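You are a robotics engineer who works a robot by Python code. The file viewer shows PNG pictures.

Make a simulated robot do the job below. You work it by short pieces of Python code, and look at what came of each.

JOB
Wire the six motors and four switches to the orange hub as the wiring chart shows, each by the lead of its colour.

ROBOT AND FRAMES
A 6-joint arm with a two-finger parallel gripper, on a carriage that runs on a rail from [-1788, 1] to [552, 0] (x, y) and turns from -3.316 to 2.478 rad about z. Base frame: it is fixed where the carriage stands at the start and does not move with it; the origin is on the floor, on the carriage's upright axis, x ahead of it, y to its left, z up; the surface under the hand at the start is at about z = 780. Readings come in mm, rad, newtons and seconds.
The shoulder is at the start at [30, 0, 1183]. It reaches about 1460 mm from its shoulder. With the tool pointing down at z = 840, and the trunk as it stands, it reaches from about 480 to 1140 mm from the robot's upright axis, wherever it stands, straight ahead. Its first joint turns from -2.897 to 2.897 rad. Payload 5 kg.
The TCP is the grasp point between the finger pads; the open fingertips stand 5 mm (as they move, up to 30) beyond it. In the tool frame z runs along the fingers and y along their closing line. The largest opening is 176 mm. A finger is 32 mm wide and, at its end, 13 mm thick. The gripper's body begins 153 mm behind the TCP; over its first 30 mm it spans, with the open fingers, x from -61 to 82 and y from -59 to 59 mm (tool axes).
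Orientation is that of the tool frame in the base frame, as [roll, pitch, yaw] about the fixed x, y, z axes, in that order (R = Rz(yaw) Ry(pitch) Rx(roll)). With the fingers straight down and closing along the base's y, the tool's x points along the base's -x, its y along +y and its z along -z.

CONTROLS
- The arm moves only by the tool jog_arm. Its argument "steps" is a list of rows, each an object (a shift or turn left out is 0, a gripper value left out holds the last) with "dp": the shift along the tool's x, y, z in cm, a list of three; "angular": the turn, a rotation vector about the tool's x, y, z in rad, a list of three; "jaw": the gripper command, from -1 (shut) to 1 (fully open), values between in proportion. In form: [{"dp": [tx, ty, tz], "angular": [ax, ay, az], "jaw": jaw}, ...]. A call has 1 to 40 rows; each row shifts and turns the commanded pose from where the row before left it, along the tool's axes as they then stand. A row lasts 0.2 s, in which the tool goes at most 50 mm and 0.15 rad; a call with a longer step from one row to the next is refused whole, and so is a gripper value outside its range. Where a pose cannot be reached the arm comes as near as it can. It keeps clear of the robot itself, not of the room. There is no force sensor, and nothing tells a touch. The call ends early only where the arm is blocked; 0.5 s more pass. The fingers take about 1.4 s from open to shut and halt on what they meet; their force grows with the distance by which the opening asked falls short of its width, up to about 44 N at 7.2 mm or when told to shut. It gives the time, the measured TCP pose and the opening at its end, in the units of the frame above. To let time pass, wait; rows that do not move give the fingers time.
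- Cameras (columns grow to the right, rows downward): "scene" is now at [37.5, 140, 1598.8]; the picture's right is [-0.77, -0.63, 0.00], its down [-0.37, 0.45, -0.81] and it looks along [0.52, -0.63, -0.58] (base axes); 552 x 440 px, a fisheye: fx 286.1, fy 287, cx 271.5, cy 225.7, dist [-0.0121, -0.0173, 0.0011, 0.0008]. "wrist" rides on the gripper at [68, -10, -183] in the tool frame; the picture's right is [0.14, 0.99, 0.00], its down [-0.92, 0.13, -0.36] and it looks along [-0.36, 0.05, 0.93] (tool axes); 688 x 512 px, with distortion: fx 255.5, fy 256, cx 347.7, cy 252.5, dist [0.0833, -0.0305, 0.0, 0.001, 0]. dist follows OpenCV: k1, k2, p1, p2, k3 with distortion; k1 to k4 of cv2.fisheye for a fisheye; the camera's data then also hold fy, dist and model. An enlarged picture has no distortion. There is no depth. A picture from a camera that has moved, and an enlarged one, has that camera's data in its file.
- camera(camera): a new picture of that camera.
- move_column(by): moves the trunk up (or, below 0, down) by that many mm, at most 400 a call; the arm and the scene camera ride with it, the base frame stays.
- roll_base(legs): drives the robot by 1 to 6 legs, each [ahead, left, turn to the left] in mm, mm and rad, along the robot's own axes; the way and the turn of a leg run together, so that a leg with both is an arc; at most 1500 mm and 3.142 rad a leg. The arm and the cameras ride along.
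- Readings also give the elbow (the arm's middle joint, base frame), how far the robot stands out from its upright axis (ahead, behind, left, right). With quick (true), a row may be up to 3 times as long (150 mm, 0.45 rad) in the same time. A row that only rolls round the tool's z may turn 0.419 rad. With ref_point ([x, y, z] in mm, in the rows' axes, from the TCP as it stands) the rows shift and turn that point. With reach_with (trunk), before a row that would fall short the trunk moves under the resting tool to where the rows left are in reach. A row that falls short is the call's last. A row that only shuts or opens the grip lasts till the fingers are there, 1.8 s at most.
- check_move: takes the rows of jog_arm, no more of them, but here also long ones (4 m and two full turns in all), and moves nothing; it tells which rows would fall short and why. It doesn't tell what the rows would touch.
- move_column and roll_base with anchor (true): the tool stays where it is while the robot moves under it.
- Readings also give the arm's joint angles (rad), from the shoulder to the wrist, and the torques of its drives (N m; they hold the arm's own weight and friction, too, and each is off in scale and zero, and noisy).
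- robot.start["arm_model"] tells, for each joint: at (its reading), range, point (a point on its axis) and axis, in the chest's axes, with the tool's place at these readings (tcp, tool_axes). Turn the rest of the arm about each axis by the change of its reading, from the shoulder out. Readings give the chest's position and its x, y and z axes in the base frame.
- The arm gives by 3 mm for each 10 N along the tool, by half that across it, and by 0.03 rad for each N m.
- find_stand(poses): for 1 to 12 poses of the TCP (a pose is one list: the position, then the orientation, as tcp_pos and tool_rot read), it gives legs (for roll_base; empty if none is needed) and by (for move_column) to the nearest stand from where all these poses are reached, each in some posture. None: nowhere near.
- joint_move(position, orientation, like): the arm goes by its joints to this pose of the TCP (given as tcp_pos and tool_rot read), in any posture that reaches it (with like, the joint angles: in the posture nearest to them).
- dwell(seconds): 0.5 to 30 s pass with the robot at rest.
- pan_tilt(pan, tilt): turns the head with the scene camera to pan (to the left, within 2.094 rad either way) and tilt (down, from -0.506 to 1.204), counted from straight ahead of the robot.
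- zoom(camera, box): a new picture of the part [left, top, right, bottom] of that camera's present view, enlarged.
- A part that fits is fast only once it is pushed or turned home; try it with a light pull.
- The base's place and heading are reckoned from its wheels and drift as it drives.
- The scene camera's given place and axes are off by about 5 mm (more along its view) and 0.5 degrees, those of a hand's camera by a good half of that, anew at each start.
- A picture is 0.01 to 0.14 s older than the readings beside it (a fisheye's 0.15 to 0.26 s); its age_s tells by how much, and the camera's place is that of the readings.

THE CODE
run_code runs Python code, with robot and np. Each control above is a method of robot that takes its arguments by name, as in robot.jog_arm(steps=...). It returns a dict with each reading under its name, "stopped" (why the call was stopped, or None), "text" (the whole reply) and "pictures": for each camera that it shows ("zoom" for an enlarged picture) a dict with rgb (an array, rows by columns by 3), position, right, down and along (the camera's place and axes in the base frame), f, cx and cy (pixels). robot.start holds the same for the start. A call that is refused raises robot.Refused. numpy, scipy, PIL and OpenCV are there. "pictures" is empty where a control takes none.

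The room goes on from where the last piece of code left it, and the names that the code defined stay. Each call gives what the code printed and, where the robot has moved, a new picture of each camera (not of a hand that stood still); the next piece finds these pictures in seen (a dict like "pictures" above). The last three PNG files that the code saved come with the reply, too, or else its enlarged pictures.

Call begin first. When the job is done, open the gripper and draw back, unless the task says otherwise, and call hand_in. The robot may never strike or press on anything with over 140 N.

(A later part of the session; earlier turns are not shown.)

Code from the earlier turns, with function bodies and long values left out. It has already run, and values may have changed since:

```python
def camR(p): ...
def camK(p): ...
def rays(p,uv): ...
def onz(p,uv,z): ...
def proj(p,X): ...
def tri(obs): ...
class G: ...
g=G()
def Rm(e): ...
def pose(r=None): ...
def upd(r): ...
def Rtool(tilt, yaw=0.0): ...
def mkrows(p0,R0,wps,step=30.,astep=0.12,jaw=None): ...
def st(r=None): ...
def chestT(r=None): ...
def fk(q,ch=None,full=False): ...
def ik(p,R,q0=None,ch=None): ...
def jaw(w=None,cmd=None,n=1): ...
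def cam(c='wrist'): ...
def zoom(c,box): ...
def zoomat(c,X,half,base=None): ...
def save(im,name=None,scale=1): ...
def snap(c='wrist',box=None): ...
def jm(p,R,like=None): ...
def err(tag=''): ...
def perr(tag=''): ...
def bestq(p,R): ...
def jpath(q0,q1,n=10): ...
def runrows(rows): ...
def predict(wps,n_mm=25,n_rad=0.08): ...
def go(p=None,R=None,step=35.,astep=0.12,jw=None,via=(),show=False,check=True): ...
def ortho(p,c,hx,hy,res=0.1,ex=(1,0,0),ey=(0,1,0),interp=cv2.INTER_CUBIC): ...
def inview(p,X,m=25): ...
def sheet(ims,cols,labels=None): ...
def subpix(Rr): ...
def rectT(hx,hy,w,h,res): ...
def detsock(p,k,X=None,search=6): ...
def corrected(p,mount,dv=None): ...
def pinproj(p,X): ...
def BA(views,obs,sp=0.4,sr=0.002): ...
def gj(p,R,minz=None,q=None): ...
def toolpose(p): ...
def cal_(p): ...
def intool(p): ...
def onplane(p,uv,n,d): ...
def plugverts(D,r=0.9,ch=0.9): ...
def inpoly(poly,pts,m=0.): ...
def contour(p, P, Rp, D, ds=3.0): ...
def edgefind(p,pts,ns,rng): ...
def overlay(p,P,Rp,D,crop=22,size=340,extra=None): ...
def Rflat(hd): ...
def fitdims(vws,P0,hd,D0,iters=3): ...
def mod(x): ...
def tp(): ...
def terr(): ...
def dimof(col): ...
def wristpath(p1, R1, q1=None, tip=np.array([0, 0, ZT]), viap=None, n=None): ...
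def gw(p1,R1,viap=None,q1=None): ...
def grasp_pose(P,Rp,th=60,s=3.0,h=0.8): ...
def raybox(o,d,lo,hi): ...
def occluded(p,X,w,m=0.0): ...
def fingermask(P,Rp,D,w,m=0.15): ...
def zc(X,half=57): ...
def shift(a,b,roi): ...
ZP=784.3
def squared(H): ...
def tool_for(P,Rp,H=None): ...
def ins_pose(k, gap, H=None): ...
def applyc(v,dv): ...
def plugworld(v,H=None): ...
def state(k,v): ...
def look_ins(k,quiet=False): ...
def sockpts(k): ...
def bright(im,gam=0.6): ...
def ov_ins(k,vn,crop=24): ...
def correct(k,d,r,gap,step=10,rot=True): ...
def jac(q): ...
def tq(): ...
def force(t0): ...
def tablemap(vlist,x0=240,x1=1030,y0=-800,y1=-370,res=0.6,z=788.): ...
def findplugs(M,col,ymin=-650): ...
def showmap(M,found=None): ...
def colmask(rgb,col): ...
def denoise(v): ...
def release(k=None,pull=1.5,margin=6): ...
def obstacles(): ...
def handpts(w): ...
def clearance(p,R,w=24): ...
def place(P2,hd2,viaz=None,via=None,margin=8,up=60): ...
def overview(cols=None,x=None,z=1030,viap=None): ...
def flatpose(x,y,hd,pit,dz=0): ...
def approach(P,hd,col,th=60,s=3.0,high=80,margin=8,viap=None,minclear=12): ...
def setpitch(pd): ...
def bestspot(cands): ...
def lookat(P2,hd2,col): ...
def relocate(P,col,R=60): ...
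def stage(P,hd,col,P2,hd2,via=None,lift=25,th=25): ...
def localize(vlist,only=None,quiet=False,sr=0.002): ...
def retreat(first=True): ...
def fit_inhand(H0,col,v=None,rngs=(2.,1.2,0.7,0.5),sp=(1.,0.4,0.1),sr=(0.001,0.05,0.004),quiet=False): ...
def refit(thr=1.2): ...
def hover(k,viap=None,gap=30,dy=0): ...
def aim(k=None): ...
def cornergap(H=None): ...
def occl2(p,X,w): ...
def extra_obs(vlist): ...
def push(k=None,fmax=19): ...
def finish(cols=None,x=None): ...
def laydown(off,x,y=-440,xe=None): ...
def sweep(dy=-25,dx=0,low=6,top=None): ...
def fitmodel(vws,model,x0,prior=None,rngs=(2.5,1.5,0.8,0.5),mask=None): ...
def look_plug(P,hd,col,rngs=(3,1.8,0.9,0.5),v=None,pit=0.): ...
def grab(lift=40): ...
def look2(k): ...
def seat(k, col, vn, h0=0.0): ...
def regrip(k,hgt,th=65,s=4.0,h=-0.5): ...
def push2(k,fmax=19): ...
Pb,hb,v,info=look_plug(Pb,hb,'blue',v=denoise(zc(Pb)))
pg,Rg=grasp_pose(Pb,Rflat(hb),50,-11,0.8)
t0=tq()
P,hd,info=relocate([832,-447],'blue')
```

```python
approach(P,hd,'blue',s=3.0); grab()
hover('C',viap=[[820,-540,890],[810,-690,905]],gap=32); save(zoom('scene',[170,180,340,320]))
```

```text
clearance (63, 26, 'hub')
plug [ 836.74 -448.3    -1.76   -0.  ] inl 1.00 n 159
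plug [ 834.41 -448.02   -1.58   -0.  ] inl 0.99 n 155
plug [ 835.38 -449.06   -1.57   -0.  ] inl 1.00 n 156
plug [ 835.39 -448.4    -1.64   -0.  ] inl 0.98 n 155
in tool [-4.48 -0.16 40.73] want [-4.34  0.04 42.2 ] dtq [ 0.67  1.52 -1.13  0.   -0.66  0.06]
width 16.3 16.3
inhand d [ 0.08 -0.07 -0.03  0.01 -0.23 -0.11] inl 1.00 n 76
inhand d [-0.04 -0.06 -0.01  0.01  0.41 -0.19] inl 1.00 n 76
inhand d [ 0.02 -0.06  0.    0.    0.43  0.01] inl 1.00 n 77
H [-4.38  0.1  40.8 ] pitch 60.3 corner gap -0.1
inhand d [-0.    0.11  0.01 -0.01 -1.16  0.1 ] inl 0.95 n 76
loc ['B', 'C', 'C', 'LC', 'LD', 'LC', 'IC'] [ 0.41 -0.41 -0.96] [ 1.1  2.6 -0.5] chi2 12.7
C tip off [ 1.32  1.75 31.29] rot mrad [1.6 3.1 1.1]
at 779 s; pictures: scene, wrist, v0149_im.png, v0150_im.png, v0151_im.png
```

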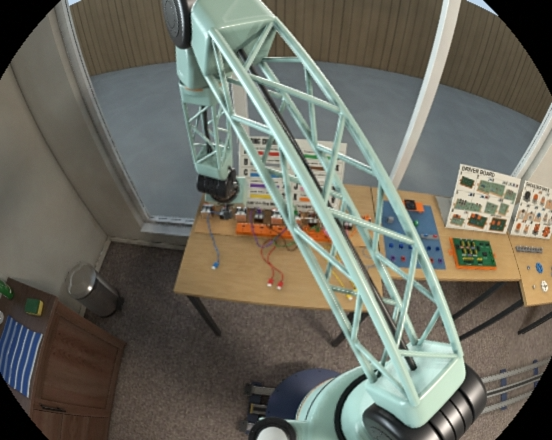

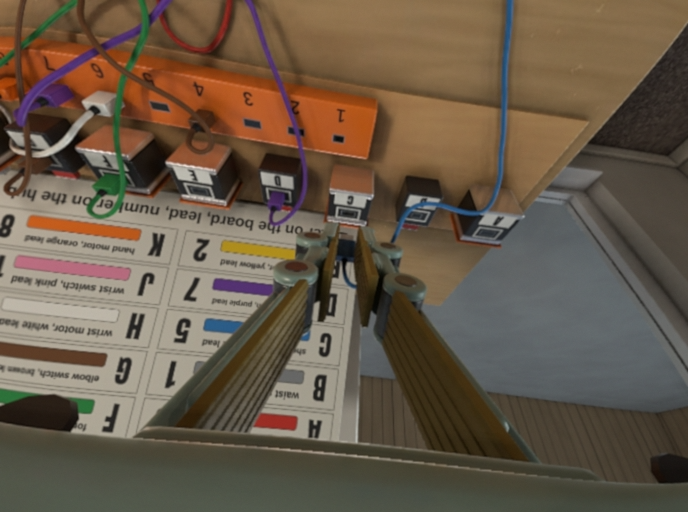

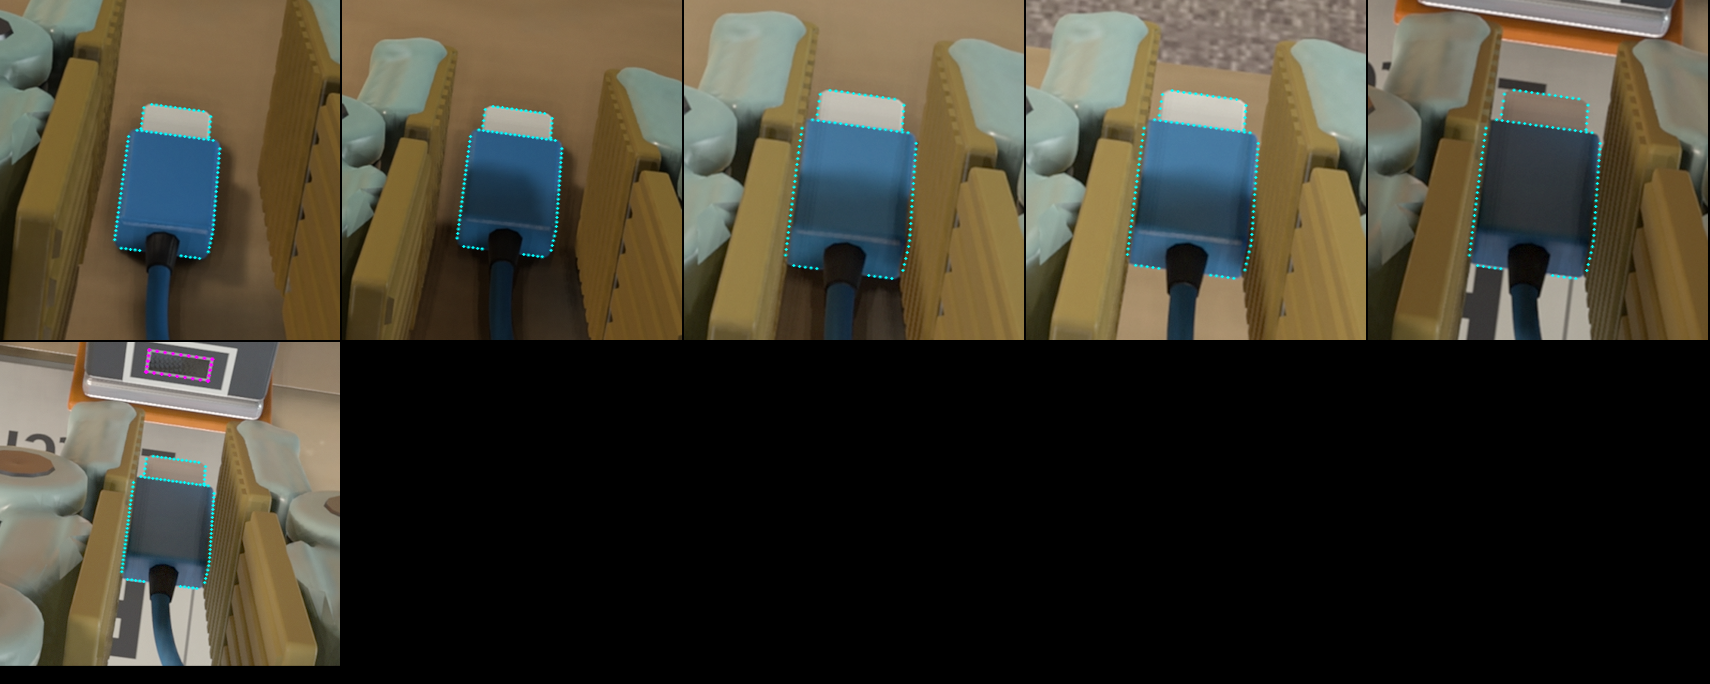

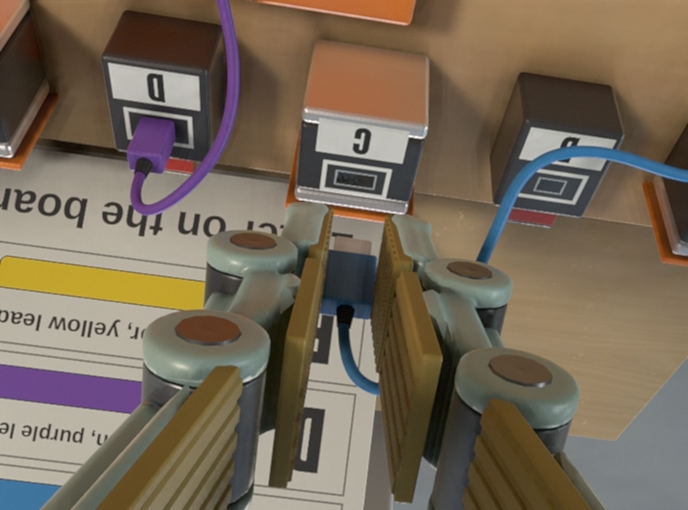

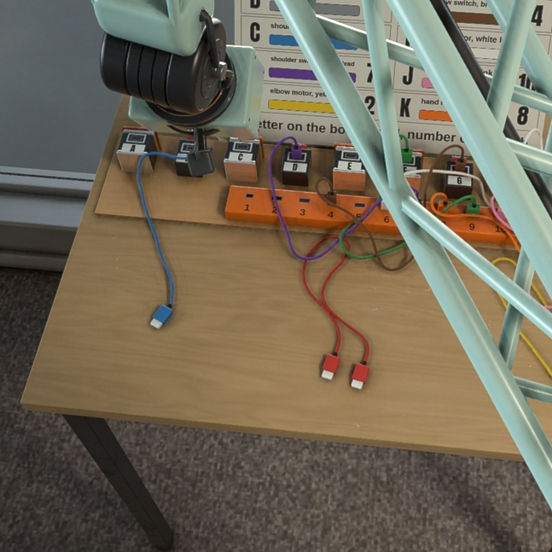

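```python
def finish2(cols=None,x=None):
    k=g.k; aim(); dep=push(fmax=17)
    if dep>-3: save(sheet(g.ov,3)); save(bright(g.vn['rgb'])); return
    p=g.cmd[0].copy(); p[2]=g.z0+dep-2; go(p,step=3,check=False); jaw(dimof(g.col)['W']+6)
    regrip(k,max(0,8.3+dep),th=63,s=3.2,h=0); de=push2(k)
    if de<-7.9: release(k); retreat(); return overview(cols,x)
    save(sheet(g.ov,3)); save(bright(g.vn['rgb']))
finish2(['blue','red'],x=720)
```

```text
loc ['B', 'LB', 'LC', 'LD', 'LC', 'IC'] [0.67 0.5  0.39] [ 0.2 -0.3  2.7] chi2 12.3
C tip off [ 1.18  1.07 10.69] rot mrad [0.9 0.5 3.4]
loc ['B', 'LB', 'LC', 'LD', 'LC'] [ 0.03 -0.71 -0.43] [-0.5  0.2 -0.3] chi2 4.3
C tip off [1.01 0.27 2.91] rot mrad [-6.2 -0.1  2. ]
loc ['B', 'LB', 'LC', 'LD', 'LC'] [ 0.59 -0.19 -0.64] [ 0.7  0.6 -0.6] chi2 5.3
C tip off [0.12 0.01 2.49] rot mrad [-6.1 -0.4  3.7]
-2 [ 0.06 -0.56 -0.62] eff -0.10 F [-0.4 -0.6 -2.1] ['1', 'B', 'LB', 'LD']
-5 [ 0.15 -0.69 -2.45] eff -1.81 F [-0.7 -0.4  3.4] ['1', 'B', 'LB', 'LD']
-8 [ 0.28 -0.67 -4.42] eff -3.80 F [0.1 0.1 6.2] ['1', 'LB', 'LC', 'LD', 'LC']
-11 [ 0.31 -0.67 -7.58] eff -6.96 F [-0.6  0.7  5.6] ['1', 'LB', 'LC', 'LD', 'LC']
-13.5 [ 0.31 -0.71 -8.84] eff -8.18 F [-0.5 -0.   7.1] ['1', 'LB', 'LC', 'LD', 'LC']
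-15.5 [ 0.39 -0.8  -8.92] eff -8.18 F [ 0.2  0.3 10.5] ['1', 'LB', 'LC', 'LD', 'LC']
-17.5 [ 0.13 -0.78 -9.19] eff -8.46 F [-0.5  1.  20.2] ['1', 'LB', 'LC', 'LD', 'LC']
front face -0.11 mm up, inl 0.98 ['1', 'LB', 'LC', 'LD', 'LC']
e [-1.71 -1.59 -0.28]
corner gap 1.7
width 16.2
-11 [ 0.47  0.08 -7.18] eff -7.25 F [-0.1 -0.5  7.4] ['1', 'LB', 'LC', 'LD', 'LC']
-13.5 [ 0.57  0.01 -7.28] eff -7.29 F [-2.1  0.9  8.3] ['1', 'LB', 'LC', 'LD', 'LC']
-15.5 [ 0.65 -0.07 -7.51] eff -7.45 F [-1.5  1.3 13. ] ['1', 'LB', 'LC', 'LD', 'LC']
-17.5 [ 0.67 -0.06 -7.87] eff -7.81 F [-1.1  2.1 19.2] ['1', 'LB', 'LC', 'LD', 'LC']
at 792 s; pictures: scene, wrist, v0152_im.png, v0153_im.png
```

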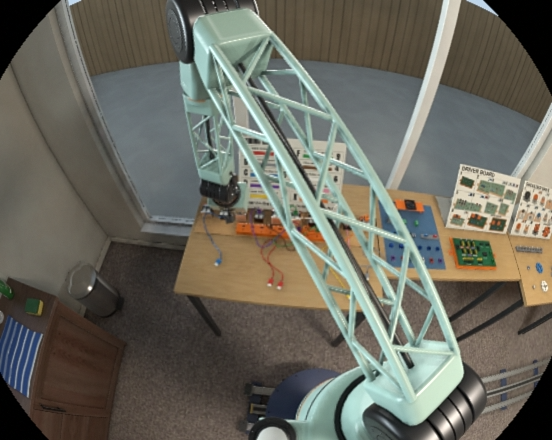

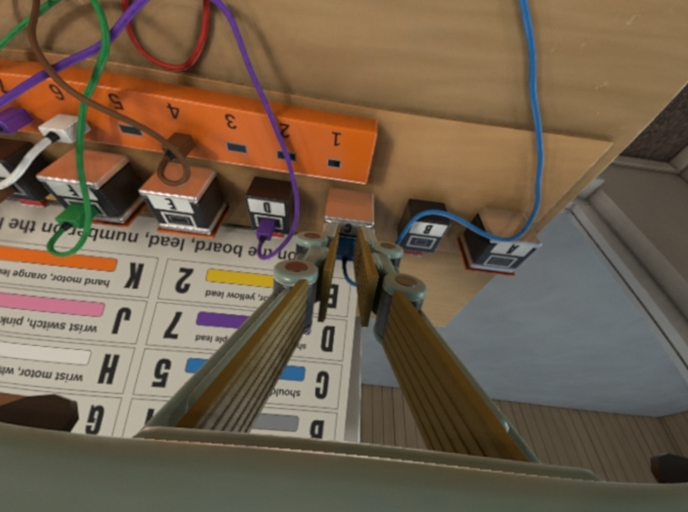

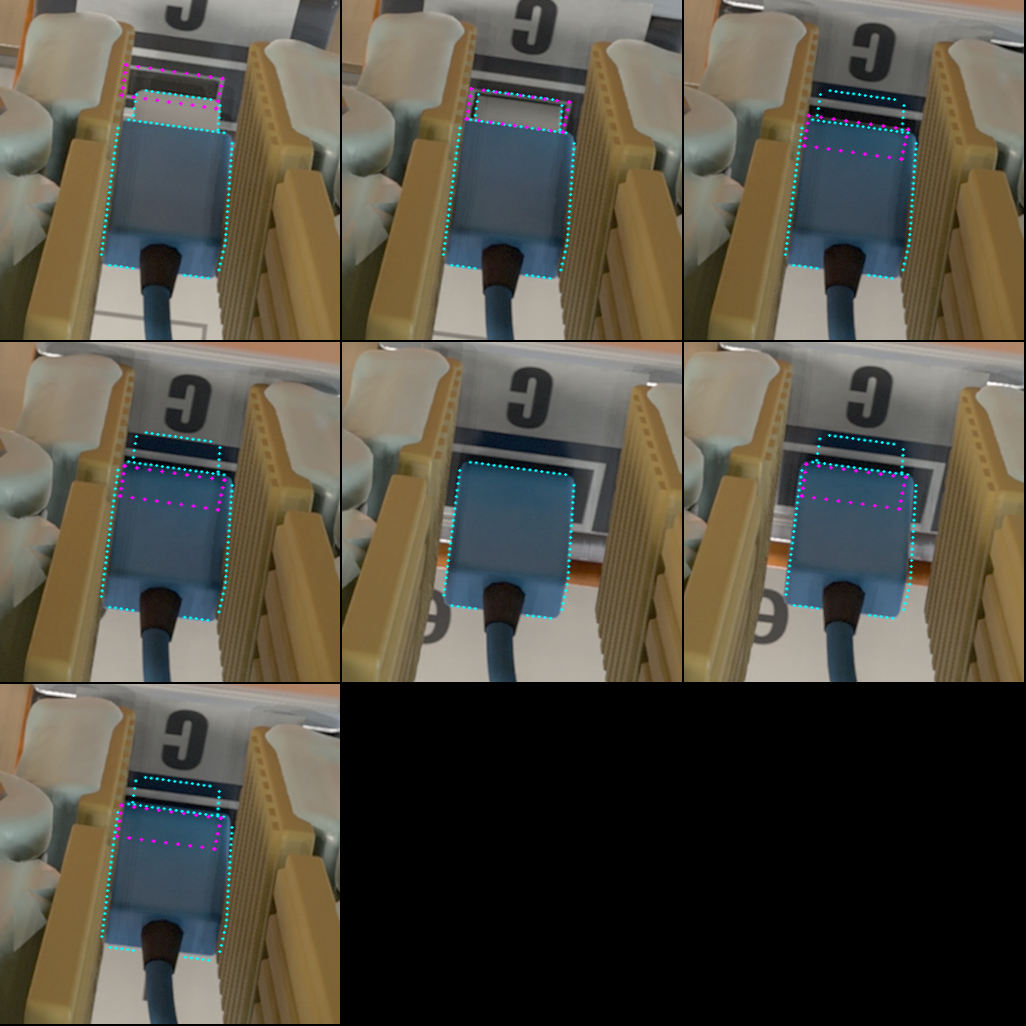

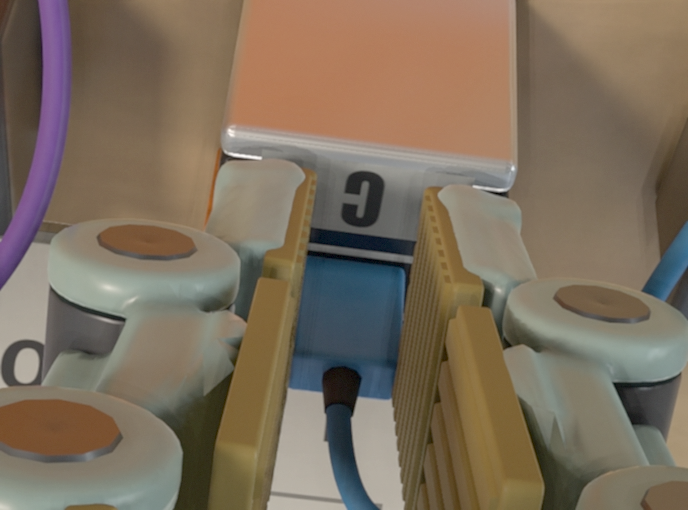

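```python
g.ov=[]; g.z0=g.cmd[0][2]+17.5-0.8; release('C',pull=0.8); retreat(); overview(['blue','red'],x=720); save(zoom('scene',[170,180,340,320]))
```

```text
pull [ 0.19  0.73 -8.15] F [ 1.3 -0.9  2.6]
blue [([876.0, -522.0], -24, 55, 19.6, 16.4)]
red [([637.0, -456.0], -14, 55, 19.2, 16.6), ([672.0, -463.0], -15, 59, 19.2, 16.0)]
at 809 s; pictures: scene, wrist, v0154_im.png, v0155_im.png, v0156_im.png
```

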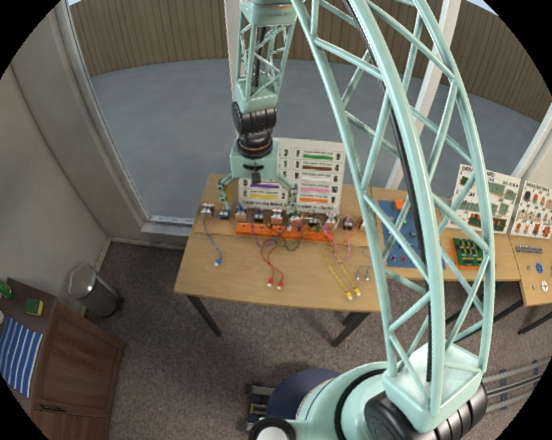

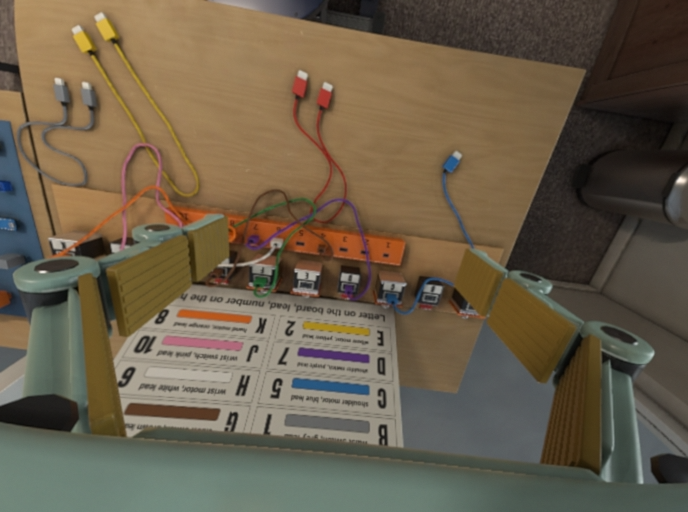

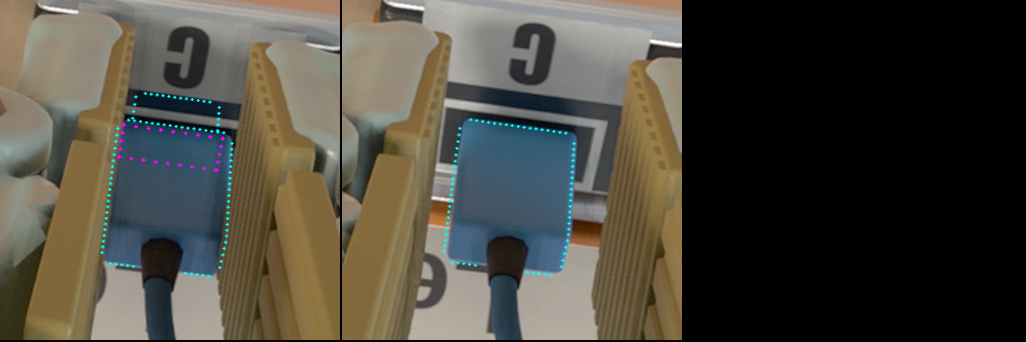

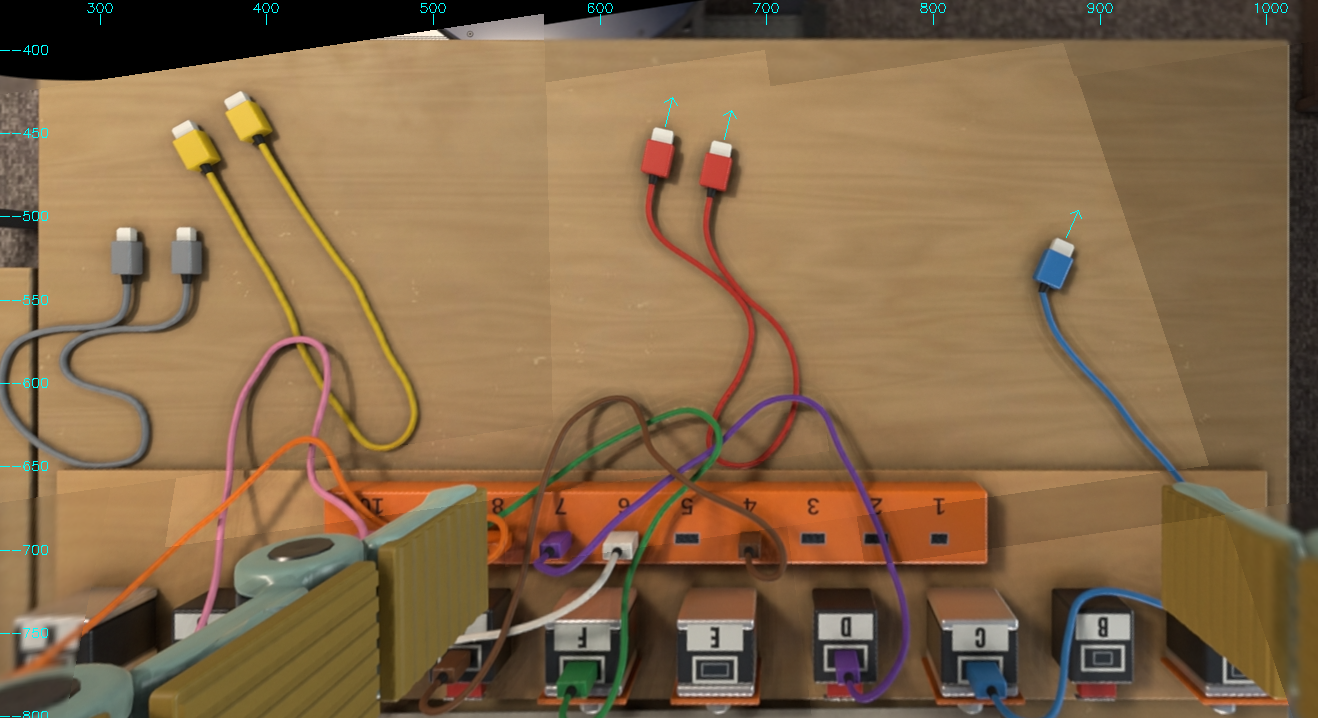

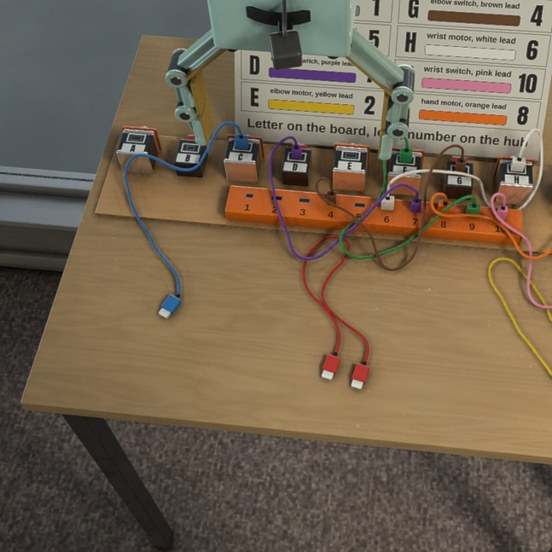

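```python
def relocate(P,col,R=110):
    a=cal_(cam()); vl=[]
    for dy in (0,-70):
        v=cal_(zoomat('wrist',np.r_[P[0],P[1]+dy,ZP],110,a)); v['w']=g.r['width']; vl.append(v)
    L=[]
    for v in vl:
        M=tablemap([v],P[0]-R,P[0]+R,P[1]-R-40,P[1]+R-40,res=0.5,z=787.5); L+=[f for f in findplugs(M,col,ymin=-640) if f[2]>10 and 16<f[3]<31]
    L=sorted(L,key=lambda f:np.linalg.norm(f[0][:2]-np.array(P[:2])))
    if not L: save(v); raise RuntimeError('not found')
    P,hd,v,info=look_plug(L[0][0],L[0][1],col,rngs=(3,2,1.2,0.8,0.5),v=zc(L[0][0])); g.ov.append(overlay(v,P,info['Rp'],dimof(col),crop=30))
    print('clearance 60',clearance(*grasp_pose(np.r_[P[:2],ZP],Rflat(hd),60,3,0.6)),'55',clearance(*grasp_pose(np.r_[P[:2],ZP],Rflat(hd),55,3,0.6)))
    return P,hd,info
P,hd=stage([876,-522],-24,'blue',[880,-450],-15)
```

```text
clearance (199, 100, 'hub')
plug [ 876.6  -521.68  -24.05    0.  ] inl 1.00 n 162
plug [ 877.16 -522.31  -24.06    0.  ] inl 0.98 n 162
plug [ 876.53 -522.75  -24.16    0.  ] inl 1.00 n 161
plug [ 877.37 -521.57  -24.05    0.  ] inl 1.00 n 161
in tool [ 3.61 -0.34 34.23] want [ 3.67 -0.04 34.44] dtq [-0.14  1.04 -0.29  0.01  0.09 -0.06]
width 15.8 15.8
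inhand d [-0.05 -0.03 -0.05  0.02  1.1  -0.07] inl 0.98 n 86
inhand d [ 0.06 -0.   -0.03  0.    0.19  0.02] inl 0.92 n 86
inhand d [-0.    0.    0.02 -0.01 -0.28 -0.04] inl 0.95 n 86
H [ 3.57  0.02 34.33] pitch 25.5 corner gap -9.1
plug [ 871.32 -498.62    2.64    0.  ] inl 1.00 n 168
clearance 60 (18, 4, 'plugC') 55 (45, 24, 'plugC')
at 825 s; pictures: scene, wrist, v0157_im.png
```

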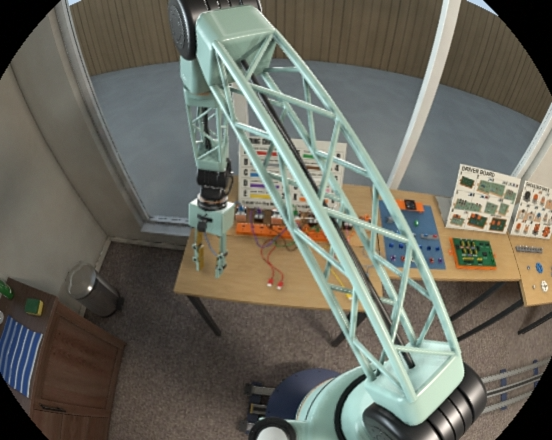

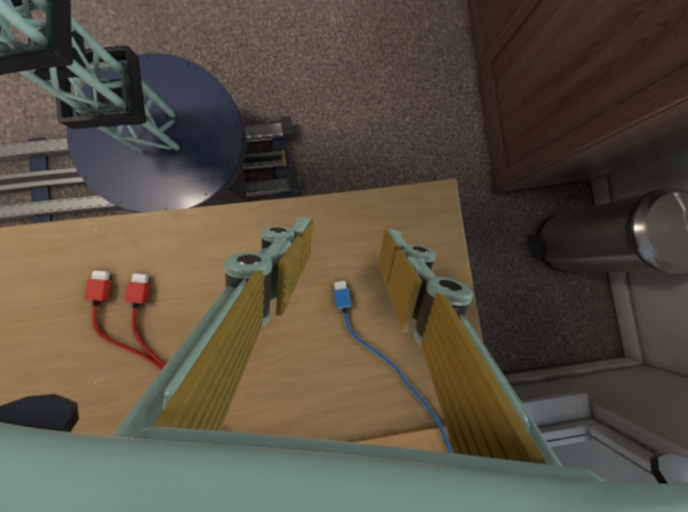

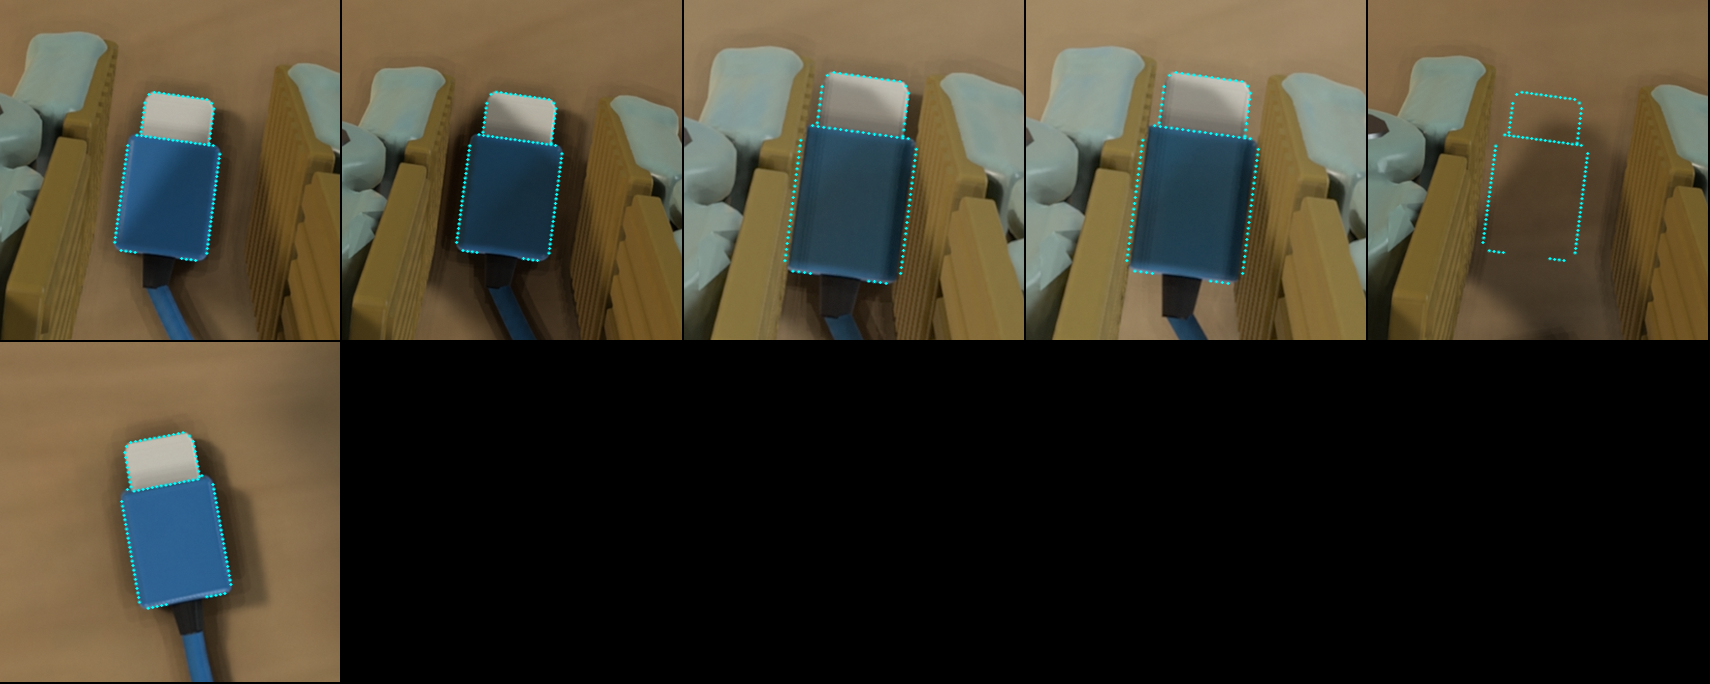

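```python
approach(P,hd,'blue',th=56,s=3.2,minclear=15); grab()
hover('5',viap=[[800,-520,890],[700,-580,930],[655,-660,930]],gap=60); save(zoom('scene',[190,180,360,320])); print(cornergap())
```

```text
clearance (40, 20, 'plugC')
plug [ 870.51 -497.29    2.52    0.  ] inl 1.00 n 160
plug [ 872.27 -498.58    2.73    0.  ] inl 1.00 n 159
plug [ 871.18 -497.52    2.82   -0.  ] inl 0.99 n 157
plug [ 870.32 -498.41    2.77   -0.  ] inl 1.00 n 157
in tool [-3.34 -0.06 40.96] want [-3.58  0.03 41.19] dtq [-0.63 -1.04  1.06  0.   -0.08 -0.05]
width 16.1 16.1
inhand d [ 0.1  -0.27 -0.04  0.02 -0.51 -0.2 ] inl 1.00 n 77
inhand d [-0.05 -0.04 -0.03  0.02  0.3  -0.23] inl 1.00 n 77
inhand d [-0.03 -0.05 -0.02  0.02  0.39 -0.16] inl 1.00 n 77
H [-3.    0.11 41.01] pitch 56.2 corner gap -0.8
inhand d [-0.08 -0.06  0.02  0.01  0.06  0.07] inl 1.00 n 77
loc ['3', '5', 'L3', 'L4', 'L6', 'LD', 'LG'] [ 0.22 -0.15 -0.31] [-0.8  0.4 -0.5] chi2 1.7
5 tip off [ 1.36  0.66 59.23] rot mrad [2.7 2.5 1.7]
-0.8491258447723711
at 842 s; pictures: scene, wrist, v0158_im.png, v0159_im.png, v0160_im.png
```

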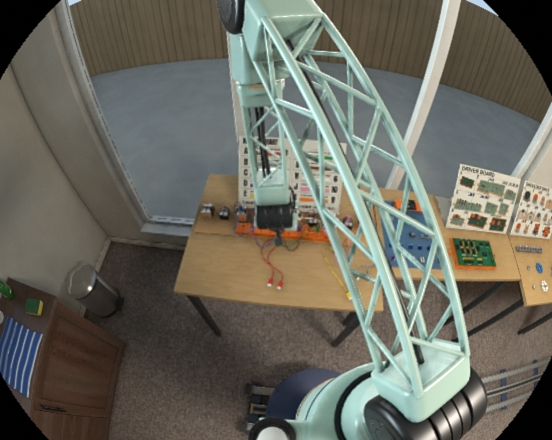

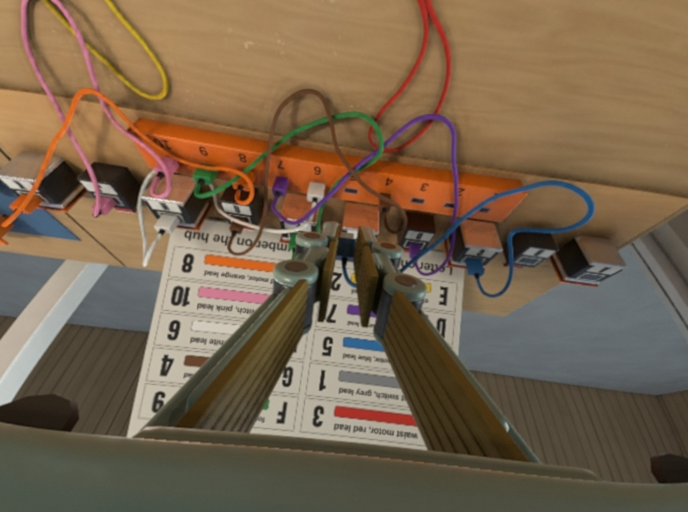

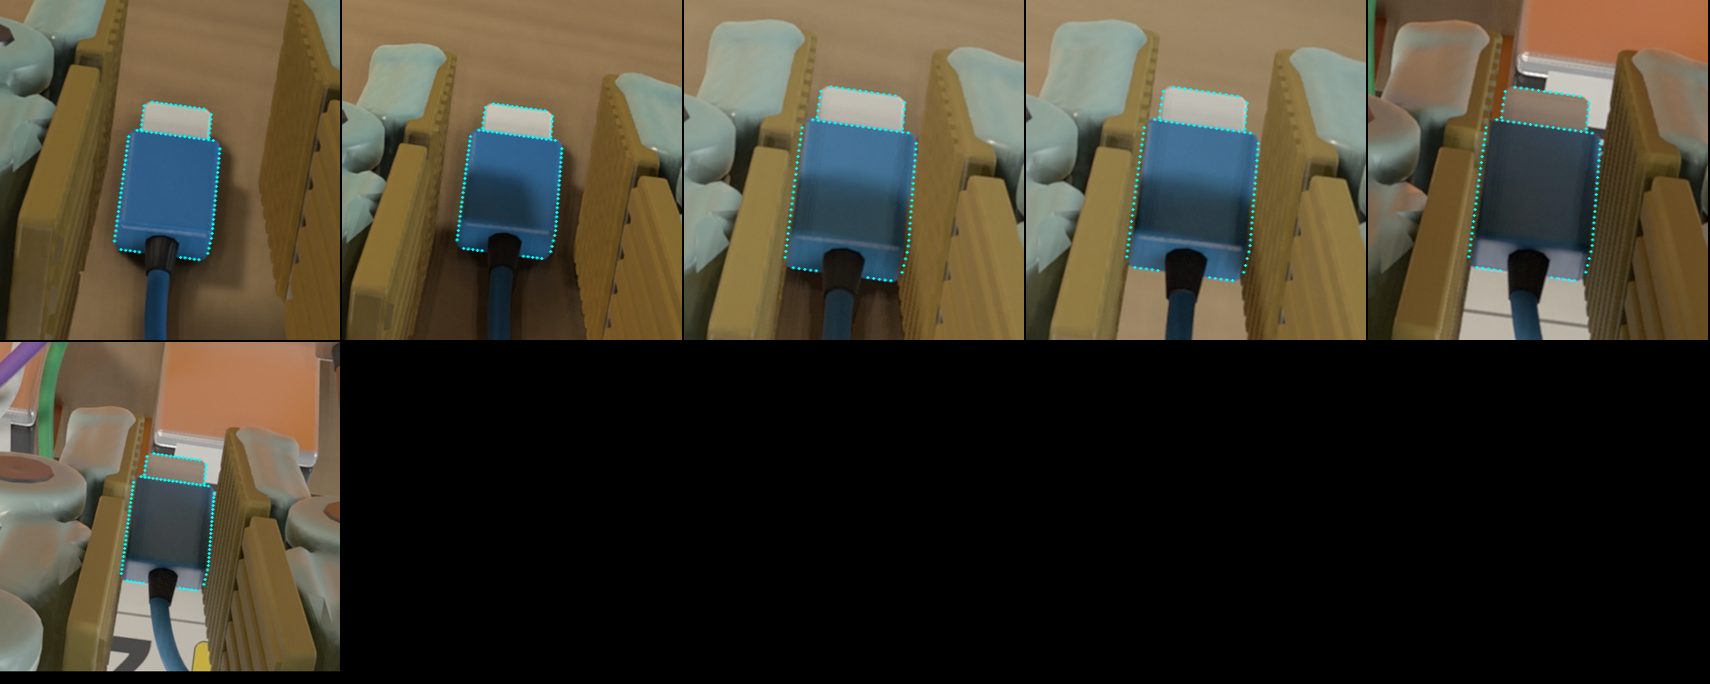

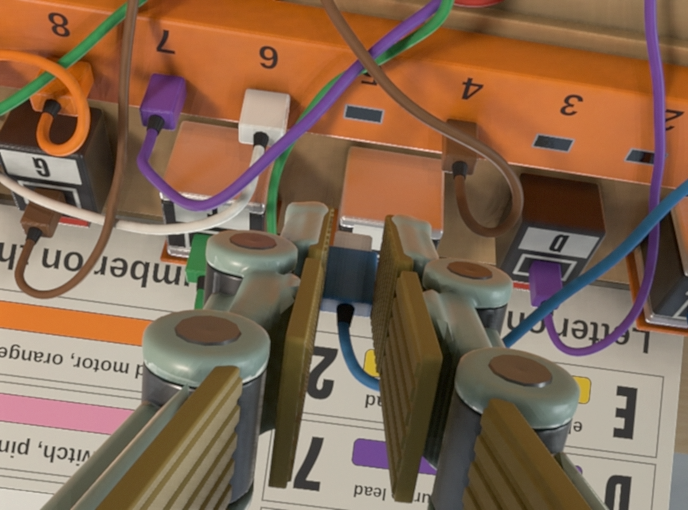

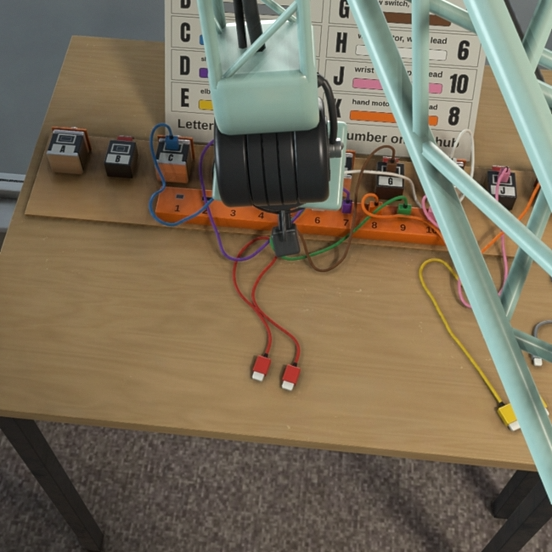

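```python
sweep(dy=-21,dx=4,low=4)
```

```text
inhand d [ 0.03 -0.03  0.02 -0.01 -0.39  0.18] inl 0.96 n 76
loc ['3', 'L3', 'L4', 'L6', 'LD', 'L4', 'L6'] [ 0.46 -1.29  0.21] [-2.2  1.3 -0.8] chi2 9.8
5 tip off [0.94 1.58 3.9 ] rot mrad [-4.7  2.3  0.6]
corner gap -0.8491258447723711
at 846 s; pictures: scene, wrist, v0161_im.png, v0162_im.png
```

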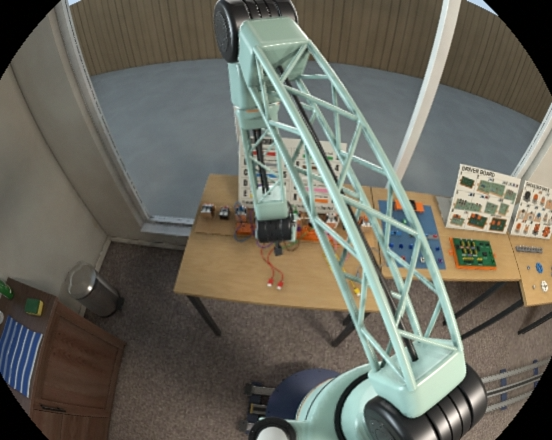

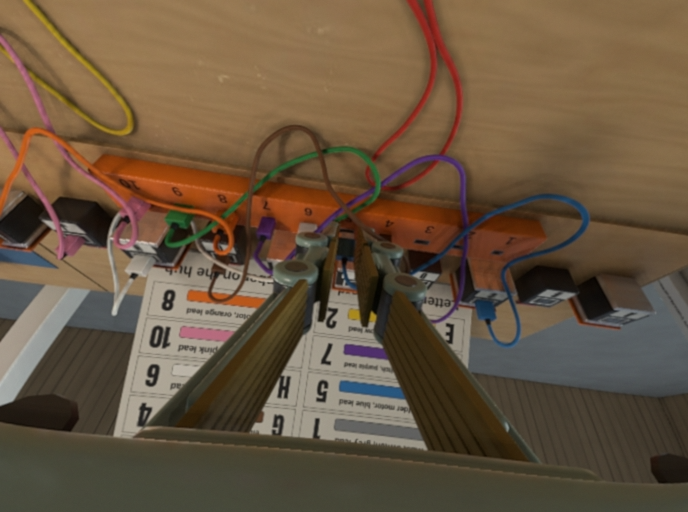

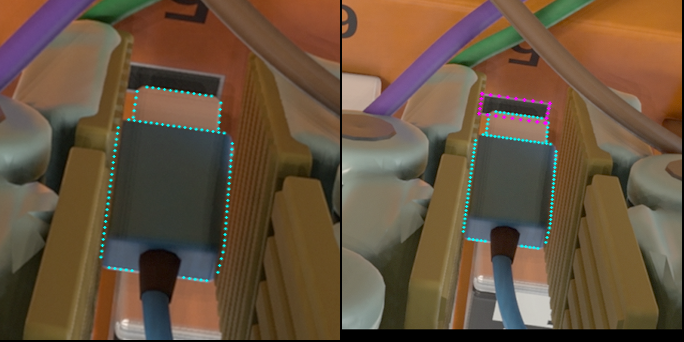

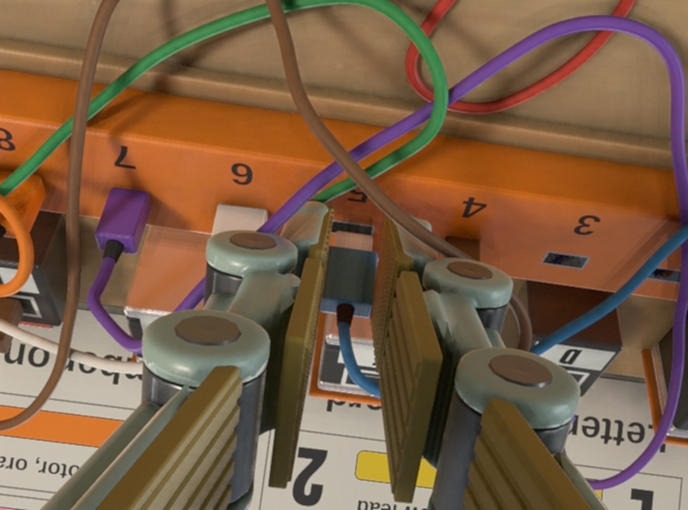

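```python
d,r=g.last; g.last=(np.r_[1.4*d[:2],d[2]],r)
aim(); dep=push(); print(dep); save(sheet(g.ov,4)); save(bright(g.vn['rgb']))
```

```text
loc ['3', 'L3', 'L4', 'L6', 'LD', 'L4', 'L6'] [ 0.91 -0.12 -1.13] [0.8 0.  1.3] chi2 8.5
5 tip off [0.18 0.25 2.58] rot mrad [-2.6  2.1  0.8]
-2 [ 0.27  0.1  -1.27] eff -1.37 F [-0.1 -0.1  1.7] ['3', 'L3', 'L4', 'L6', 'L4', 'L6']
-5 [ 0.3   0.07 -3.03] eff -3.09 F [-1.   1.   6.9] ['3', 'L3', 'L4', 'L6', 'L4', 'L6']
-8 [ 0.24  0.05 -4.64] eff -4.69 F [-0.8  0.9 10.1] ['3', 'L3', 'L4', 'L5', 'L6', 'L4', 'L5', 'L6']
-11 [ 0.26  0.07 -6.14] eff -6.20 F [ 1.   1.2 12.3] ['L3', 'L4', 'L5', 'L6', 'L4', 'L5', 'L6']
-13.5 [ 0.19  0.11 -6.51] eff -6.62 F [-0.9  0.6 16.7] ['3', 'L3', 'L4', 'L5', 'L6', 'L4', 'L5', 'L6']
-15.5 [ 0.12  0.08 -6.87] eff -6.94 F [-1.5  0.3 22.1] ['L3', 'L4', 'L5', 'L6', 'L4', 'L5', 'L6']
-6.9418661979220255
at 851 s; pictures: scene, wrist, v0163_im.png, v0164_im.png
```

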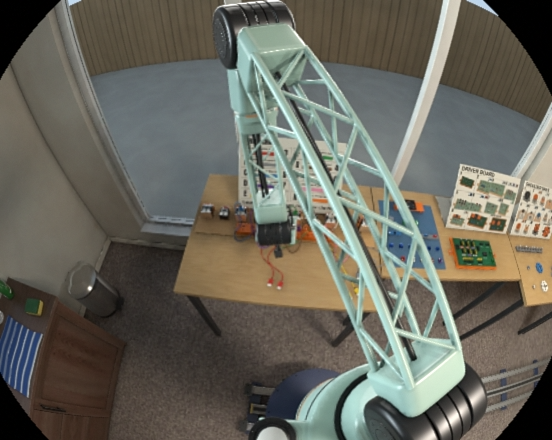

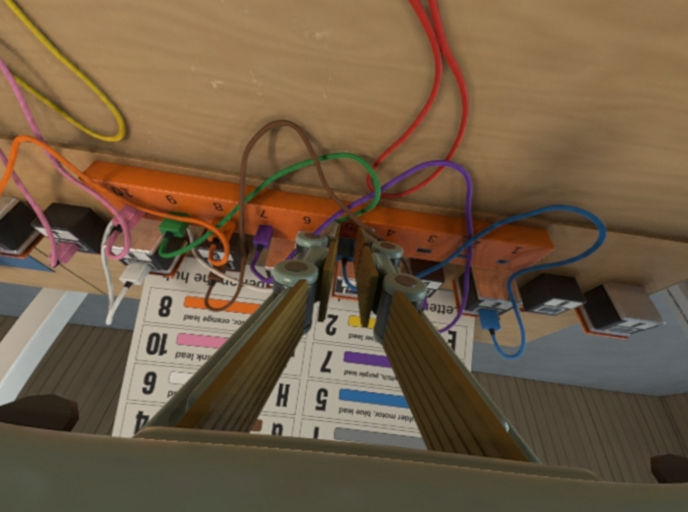

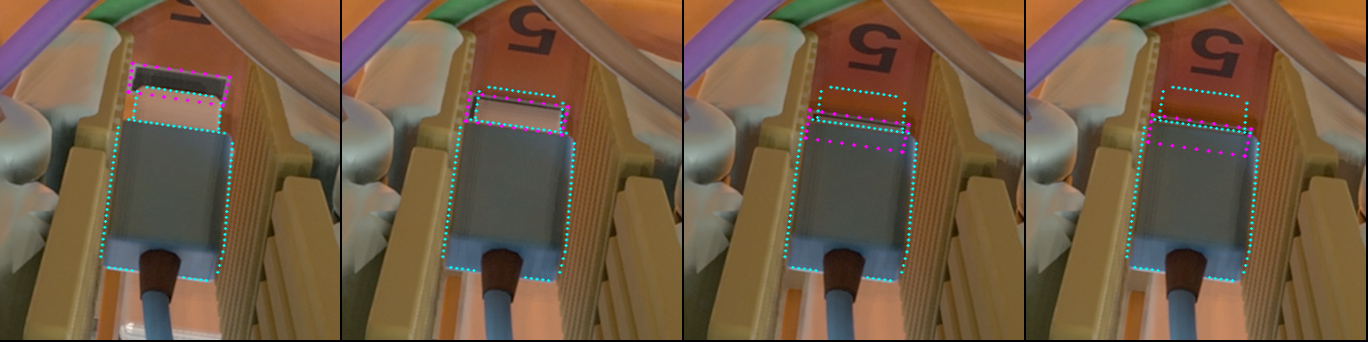

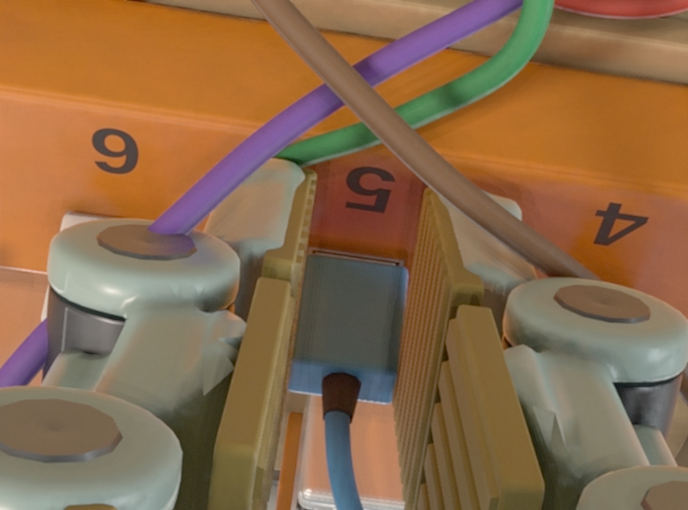

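```python
k='5'; g.ov=[]
p=g.cmd[0].copy(); p[2]=g.z0+dep-1.5; go(p,step=3,check=False); jaw(21.5)
regrip(k,1.6,th=70,s=4.0,h=-1); de=push2(k)
vw,vn,u=look2(k); x,info,o=seat(k,'blue',vn); print('seat',x,info); g.ov.append(o)
save(sheet(g.ov,4)); save(bright(vn['rgb']))
```

```text
front face 0.68 mm up, inl 0.81 ['L3', 'L6', 'L6']
e [-0.11 -1.59 -1.49]
corner gap 4.2
width 15.9
-11 [ 0.39  0.11 -7.24] eff -7.34 F [-0.8  0.8  8.1] ['L3', 'L6', 'L6']
-13.5 [ 0.47  0.02 -9.19] eff -9.21 F [-0.8 -0.7  7.5] ['L3', 'L6', 'L6']
-15.5 [ 0.48  0.01 -9.25] eff -9.27 F [-1.7  1.7 16.4] ['L3', 'L6', 'L6']
-17.5 [ 0.42  0.03 -9.33] eff -9.37 F [-1.5  0.7 20. ] ['3', 'L3', 'L6', 'L6']
seat [ 0.25 -0.93] {'n': 75, 'inl': 0.8, 'med': 0.058953743626692284}
at 858 s; pictures: scene, wrist, v0165_im.png, v0166_im.png
```

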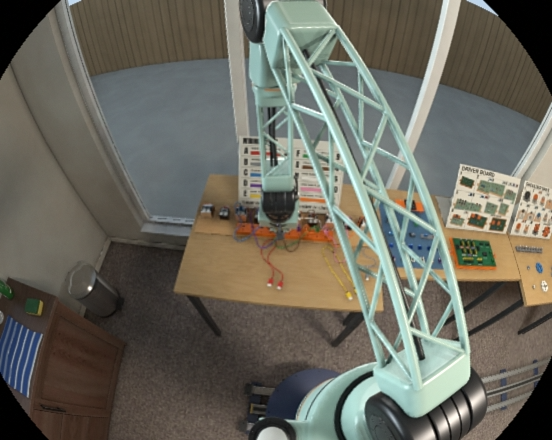

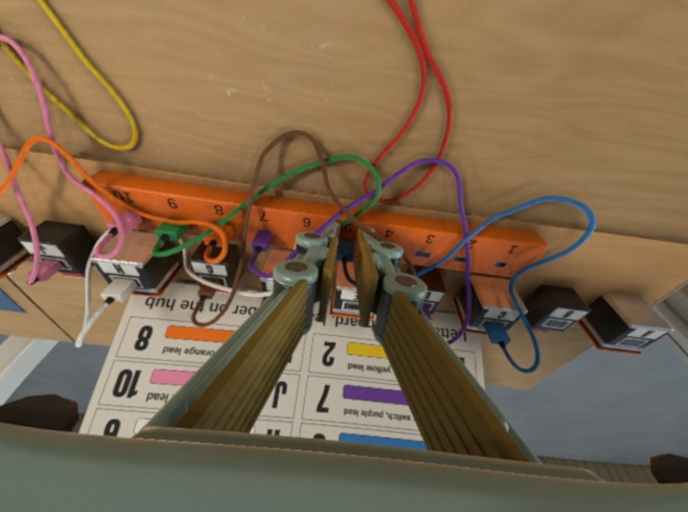

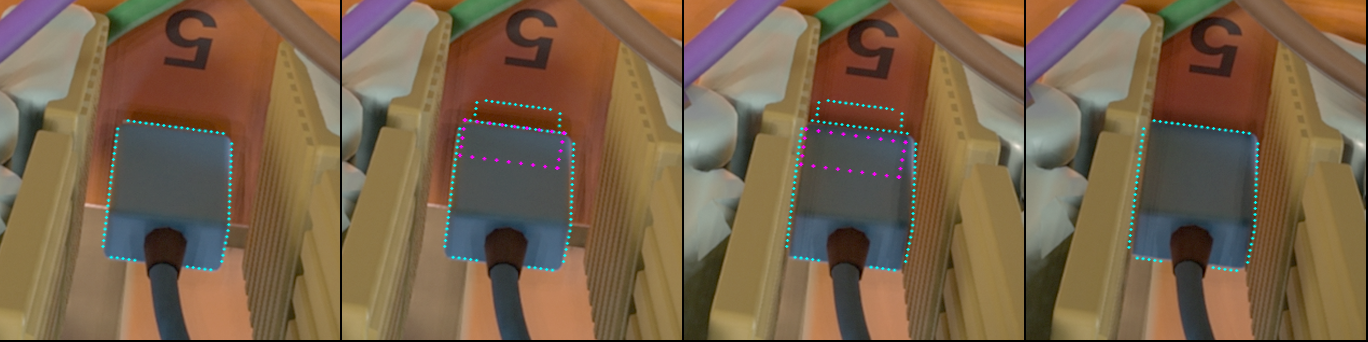

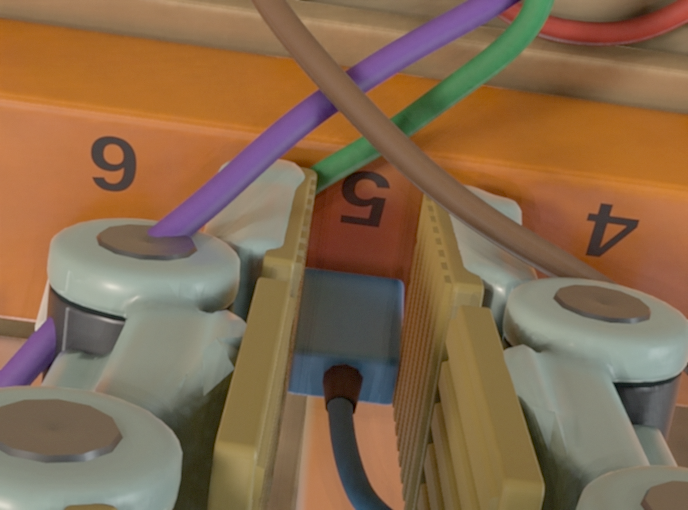

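```python
g.ov=[]; g.z0=g.cmd[0][2]+17.5-0.8; release('5',pull=1.5,margin=5.5); retreat(); overview(x=660); save(zoom('scene',[190,180,360,320]))
```

```text
pull [ 0.36  0.2  -9.08] F [ 0.2  1.1 -2.6]
gw: posture differs [-0.48  0.84  0.    2.34  0.43 -0.34  0.06] [-0.48  0.84  0.    2.33  0.44 -0.33  0.05] [-0.24  4.07 -1.49]
red [([636.0, -454.0], -14, 57, 19.5, 14.7), ([671.0, -462.0], -13, 53, 19.5, 14.8)]
grey [([316.0, -513.0], 0, 68, 21.0, 16.2), ([352.0, -513.0], 0, 64, 21.0, 16.2)]
yellow [([383.0, -432.0], 28, 52, 19.5, 17.1), ([351.0, -450.0], 29, 53, 20.1, 17.3)]
at 869 s; pictures: scene, wrist, v0167_im.png, v0168_im.png, v0169_im.png
```

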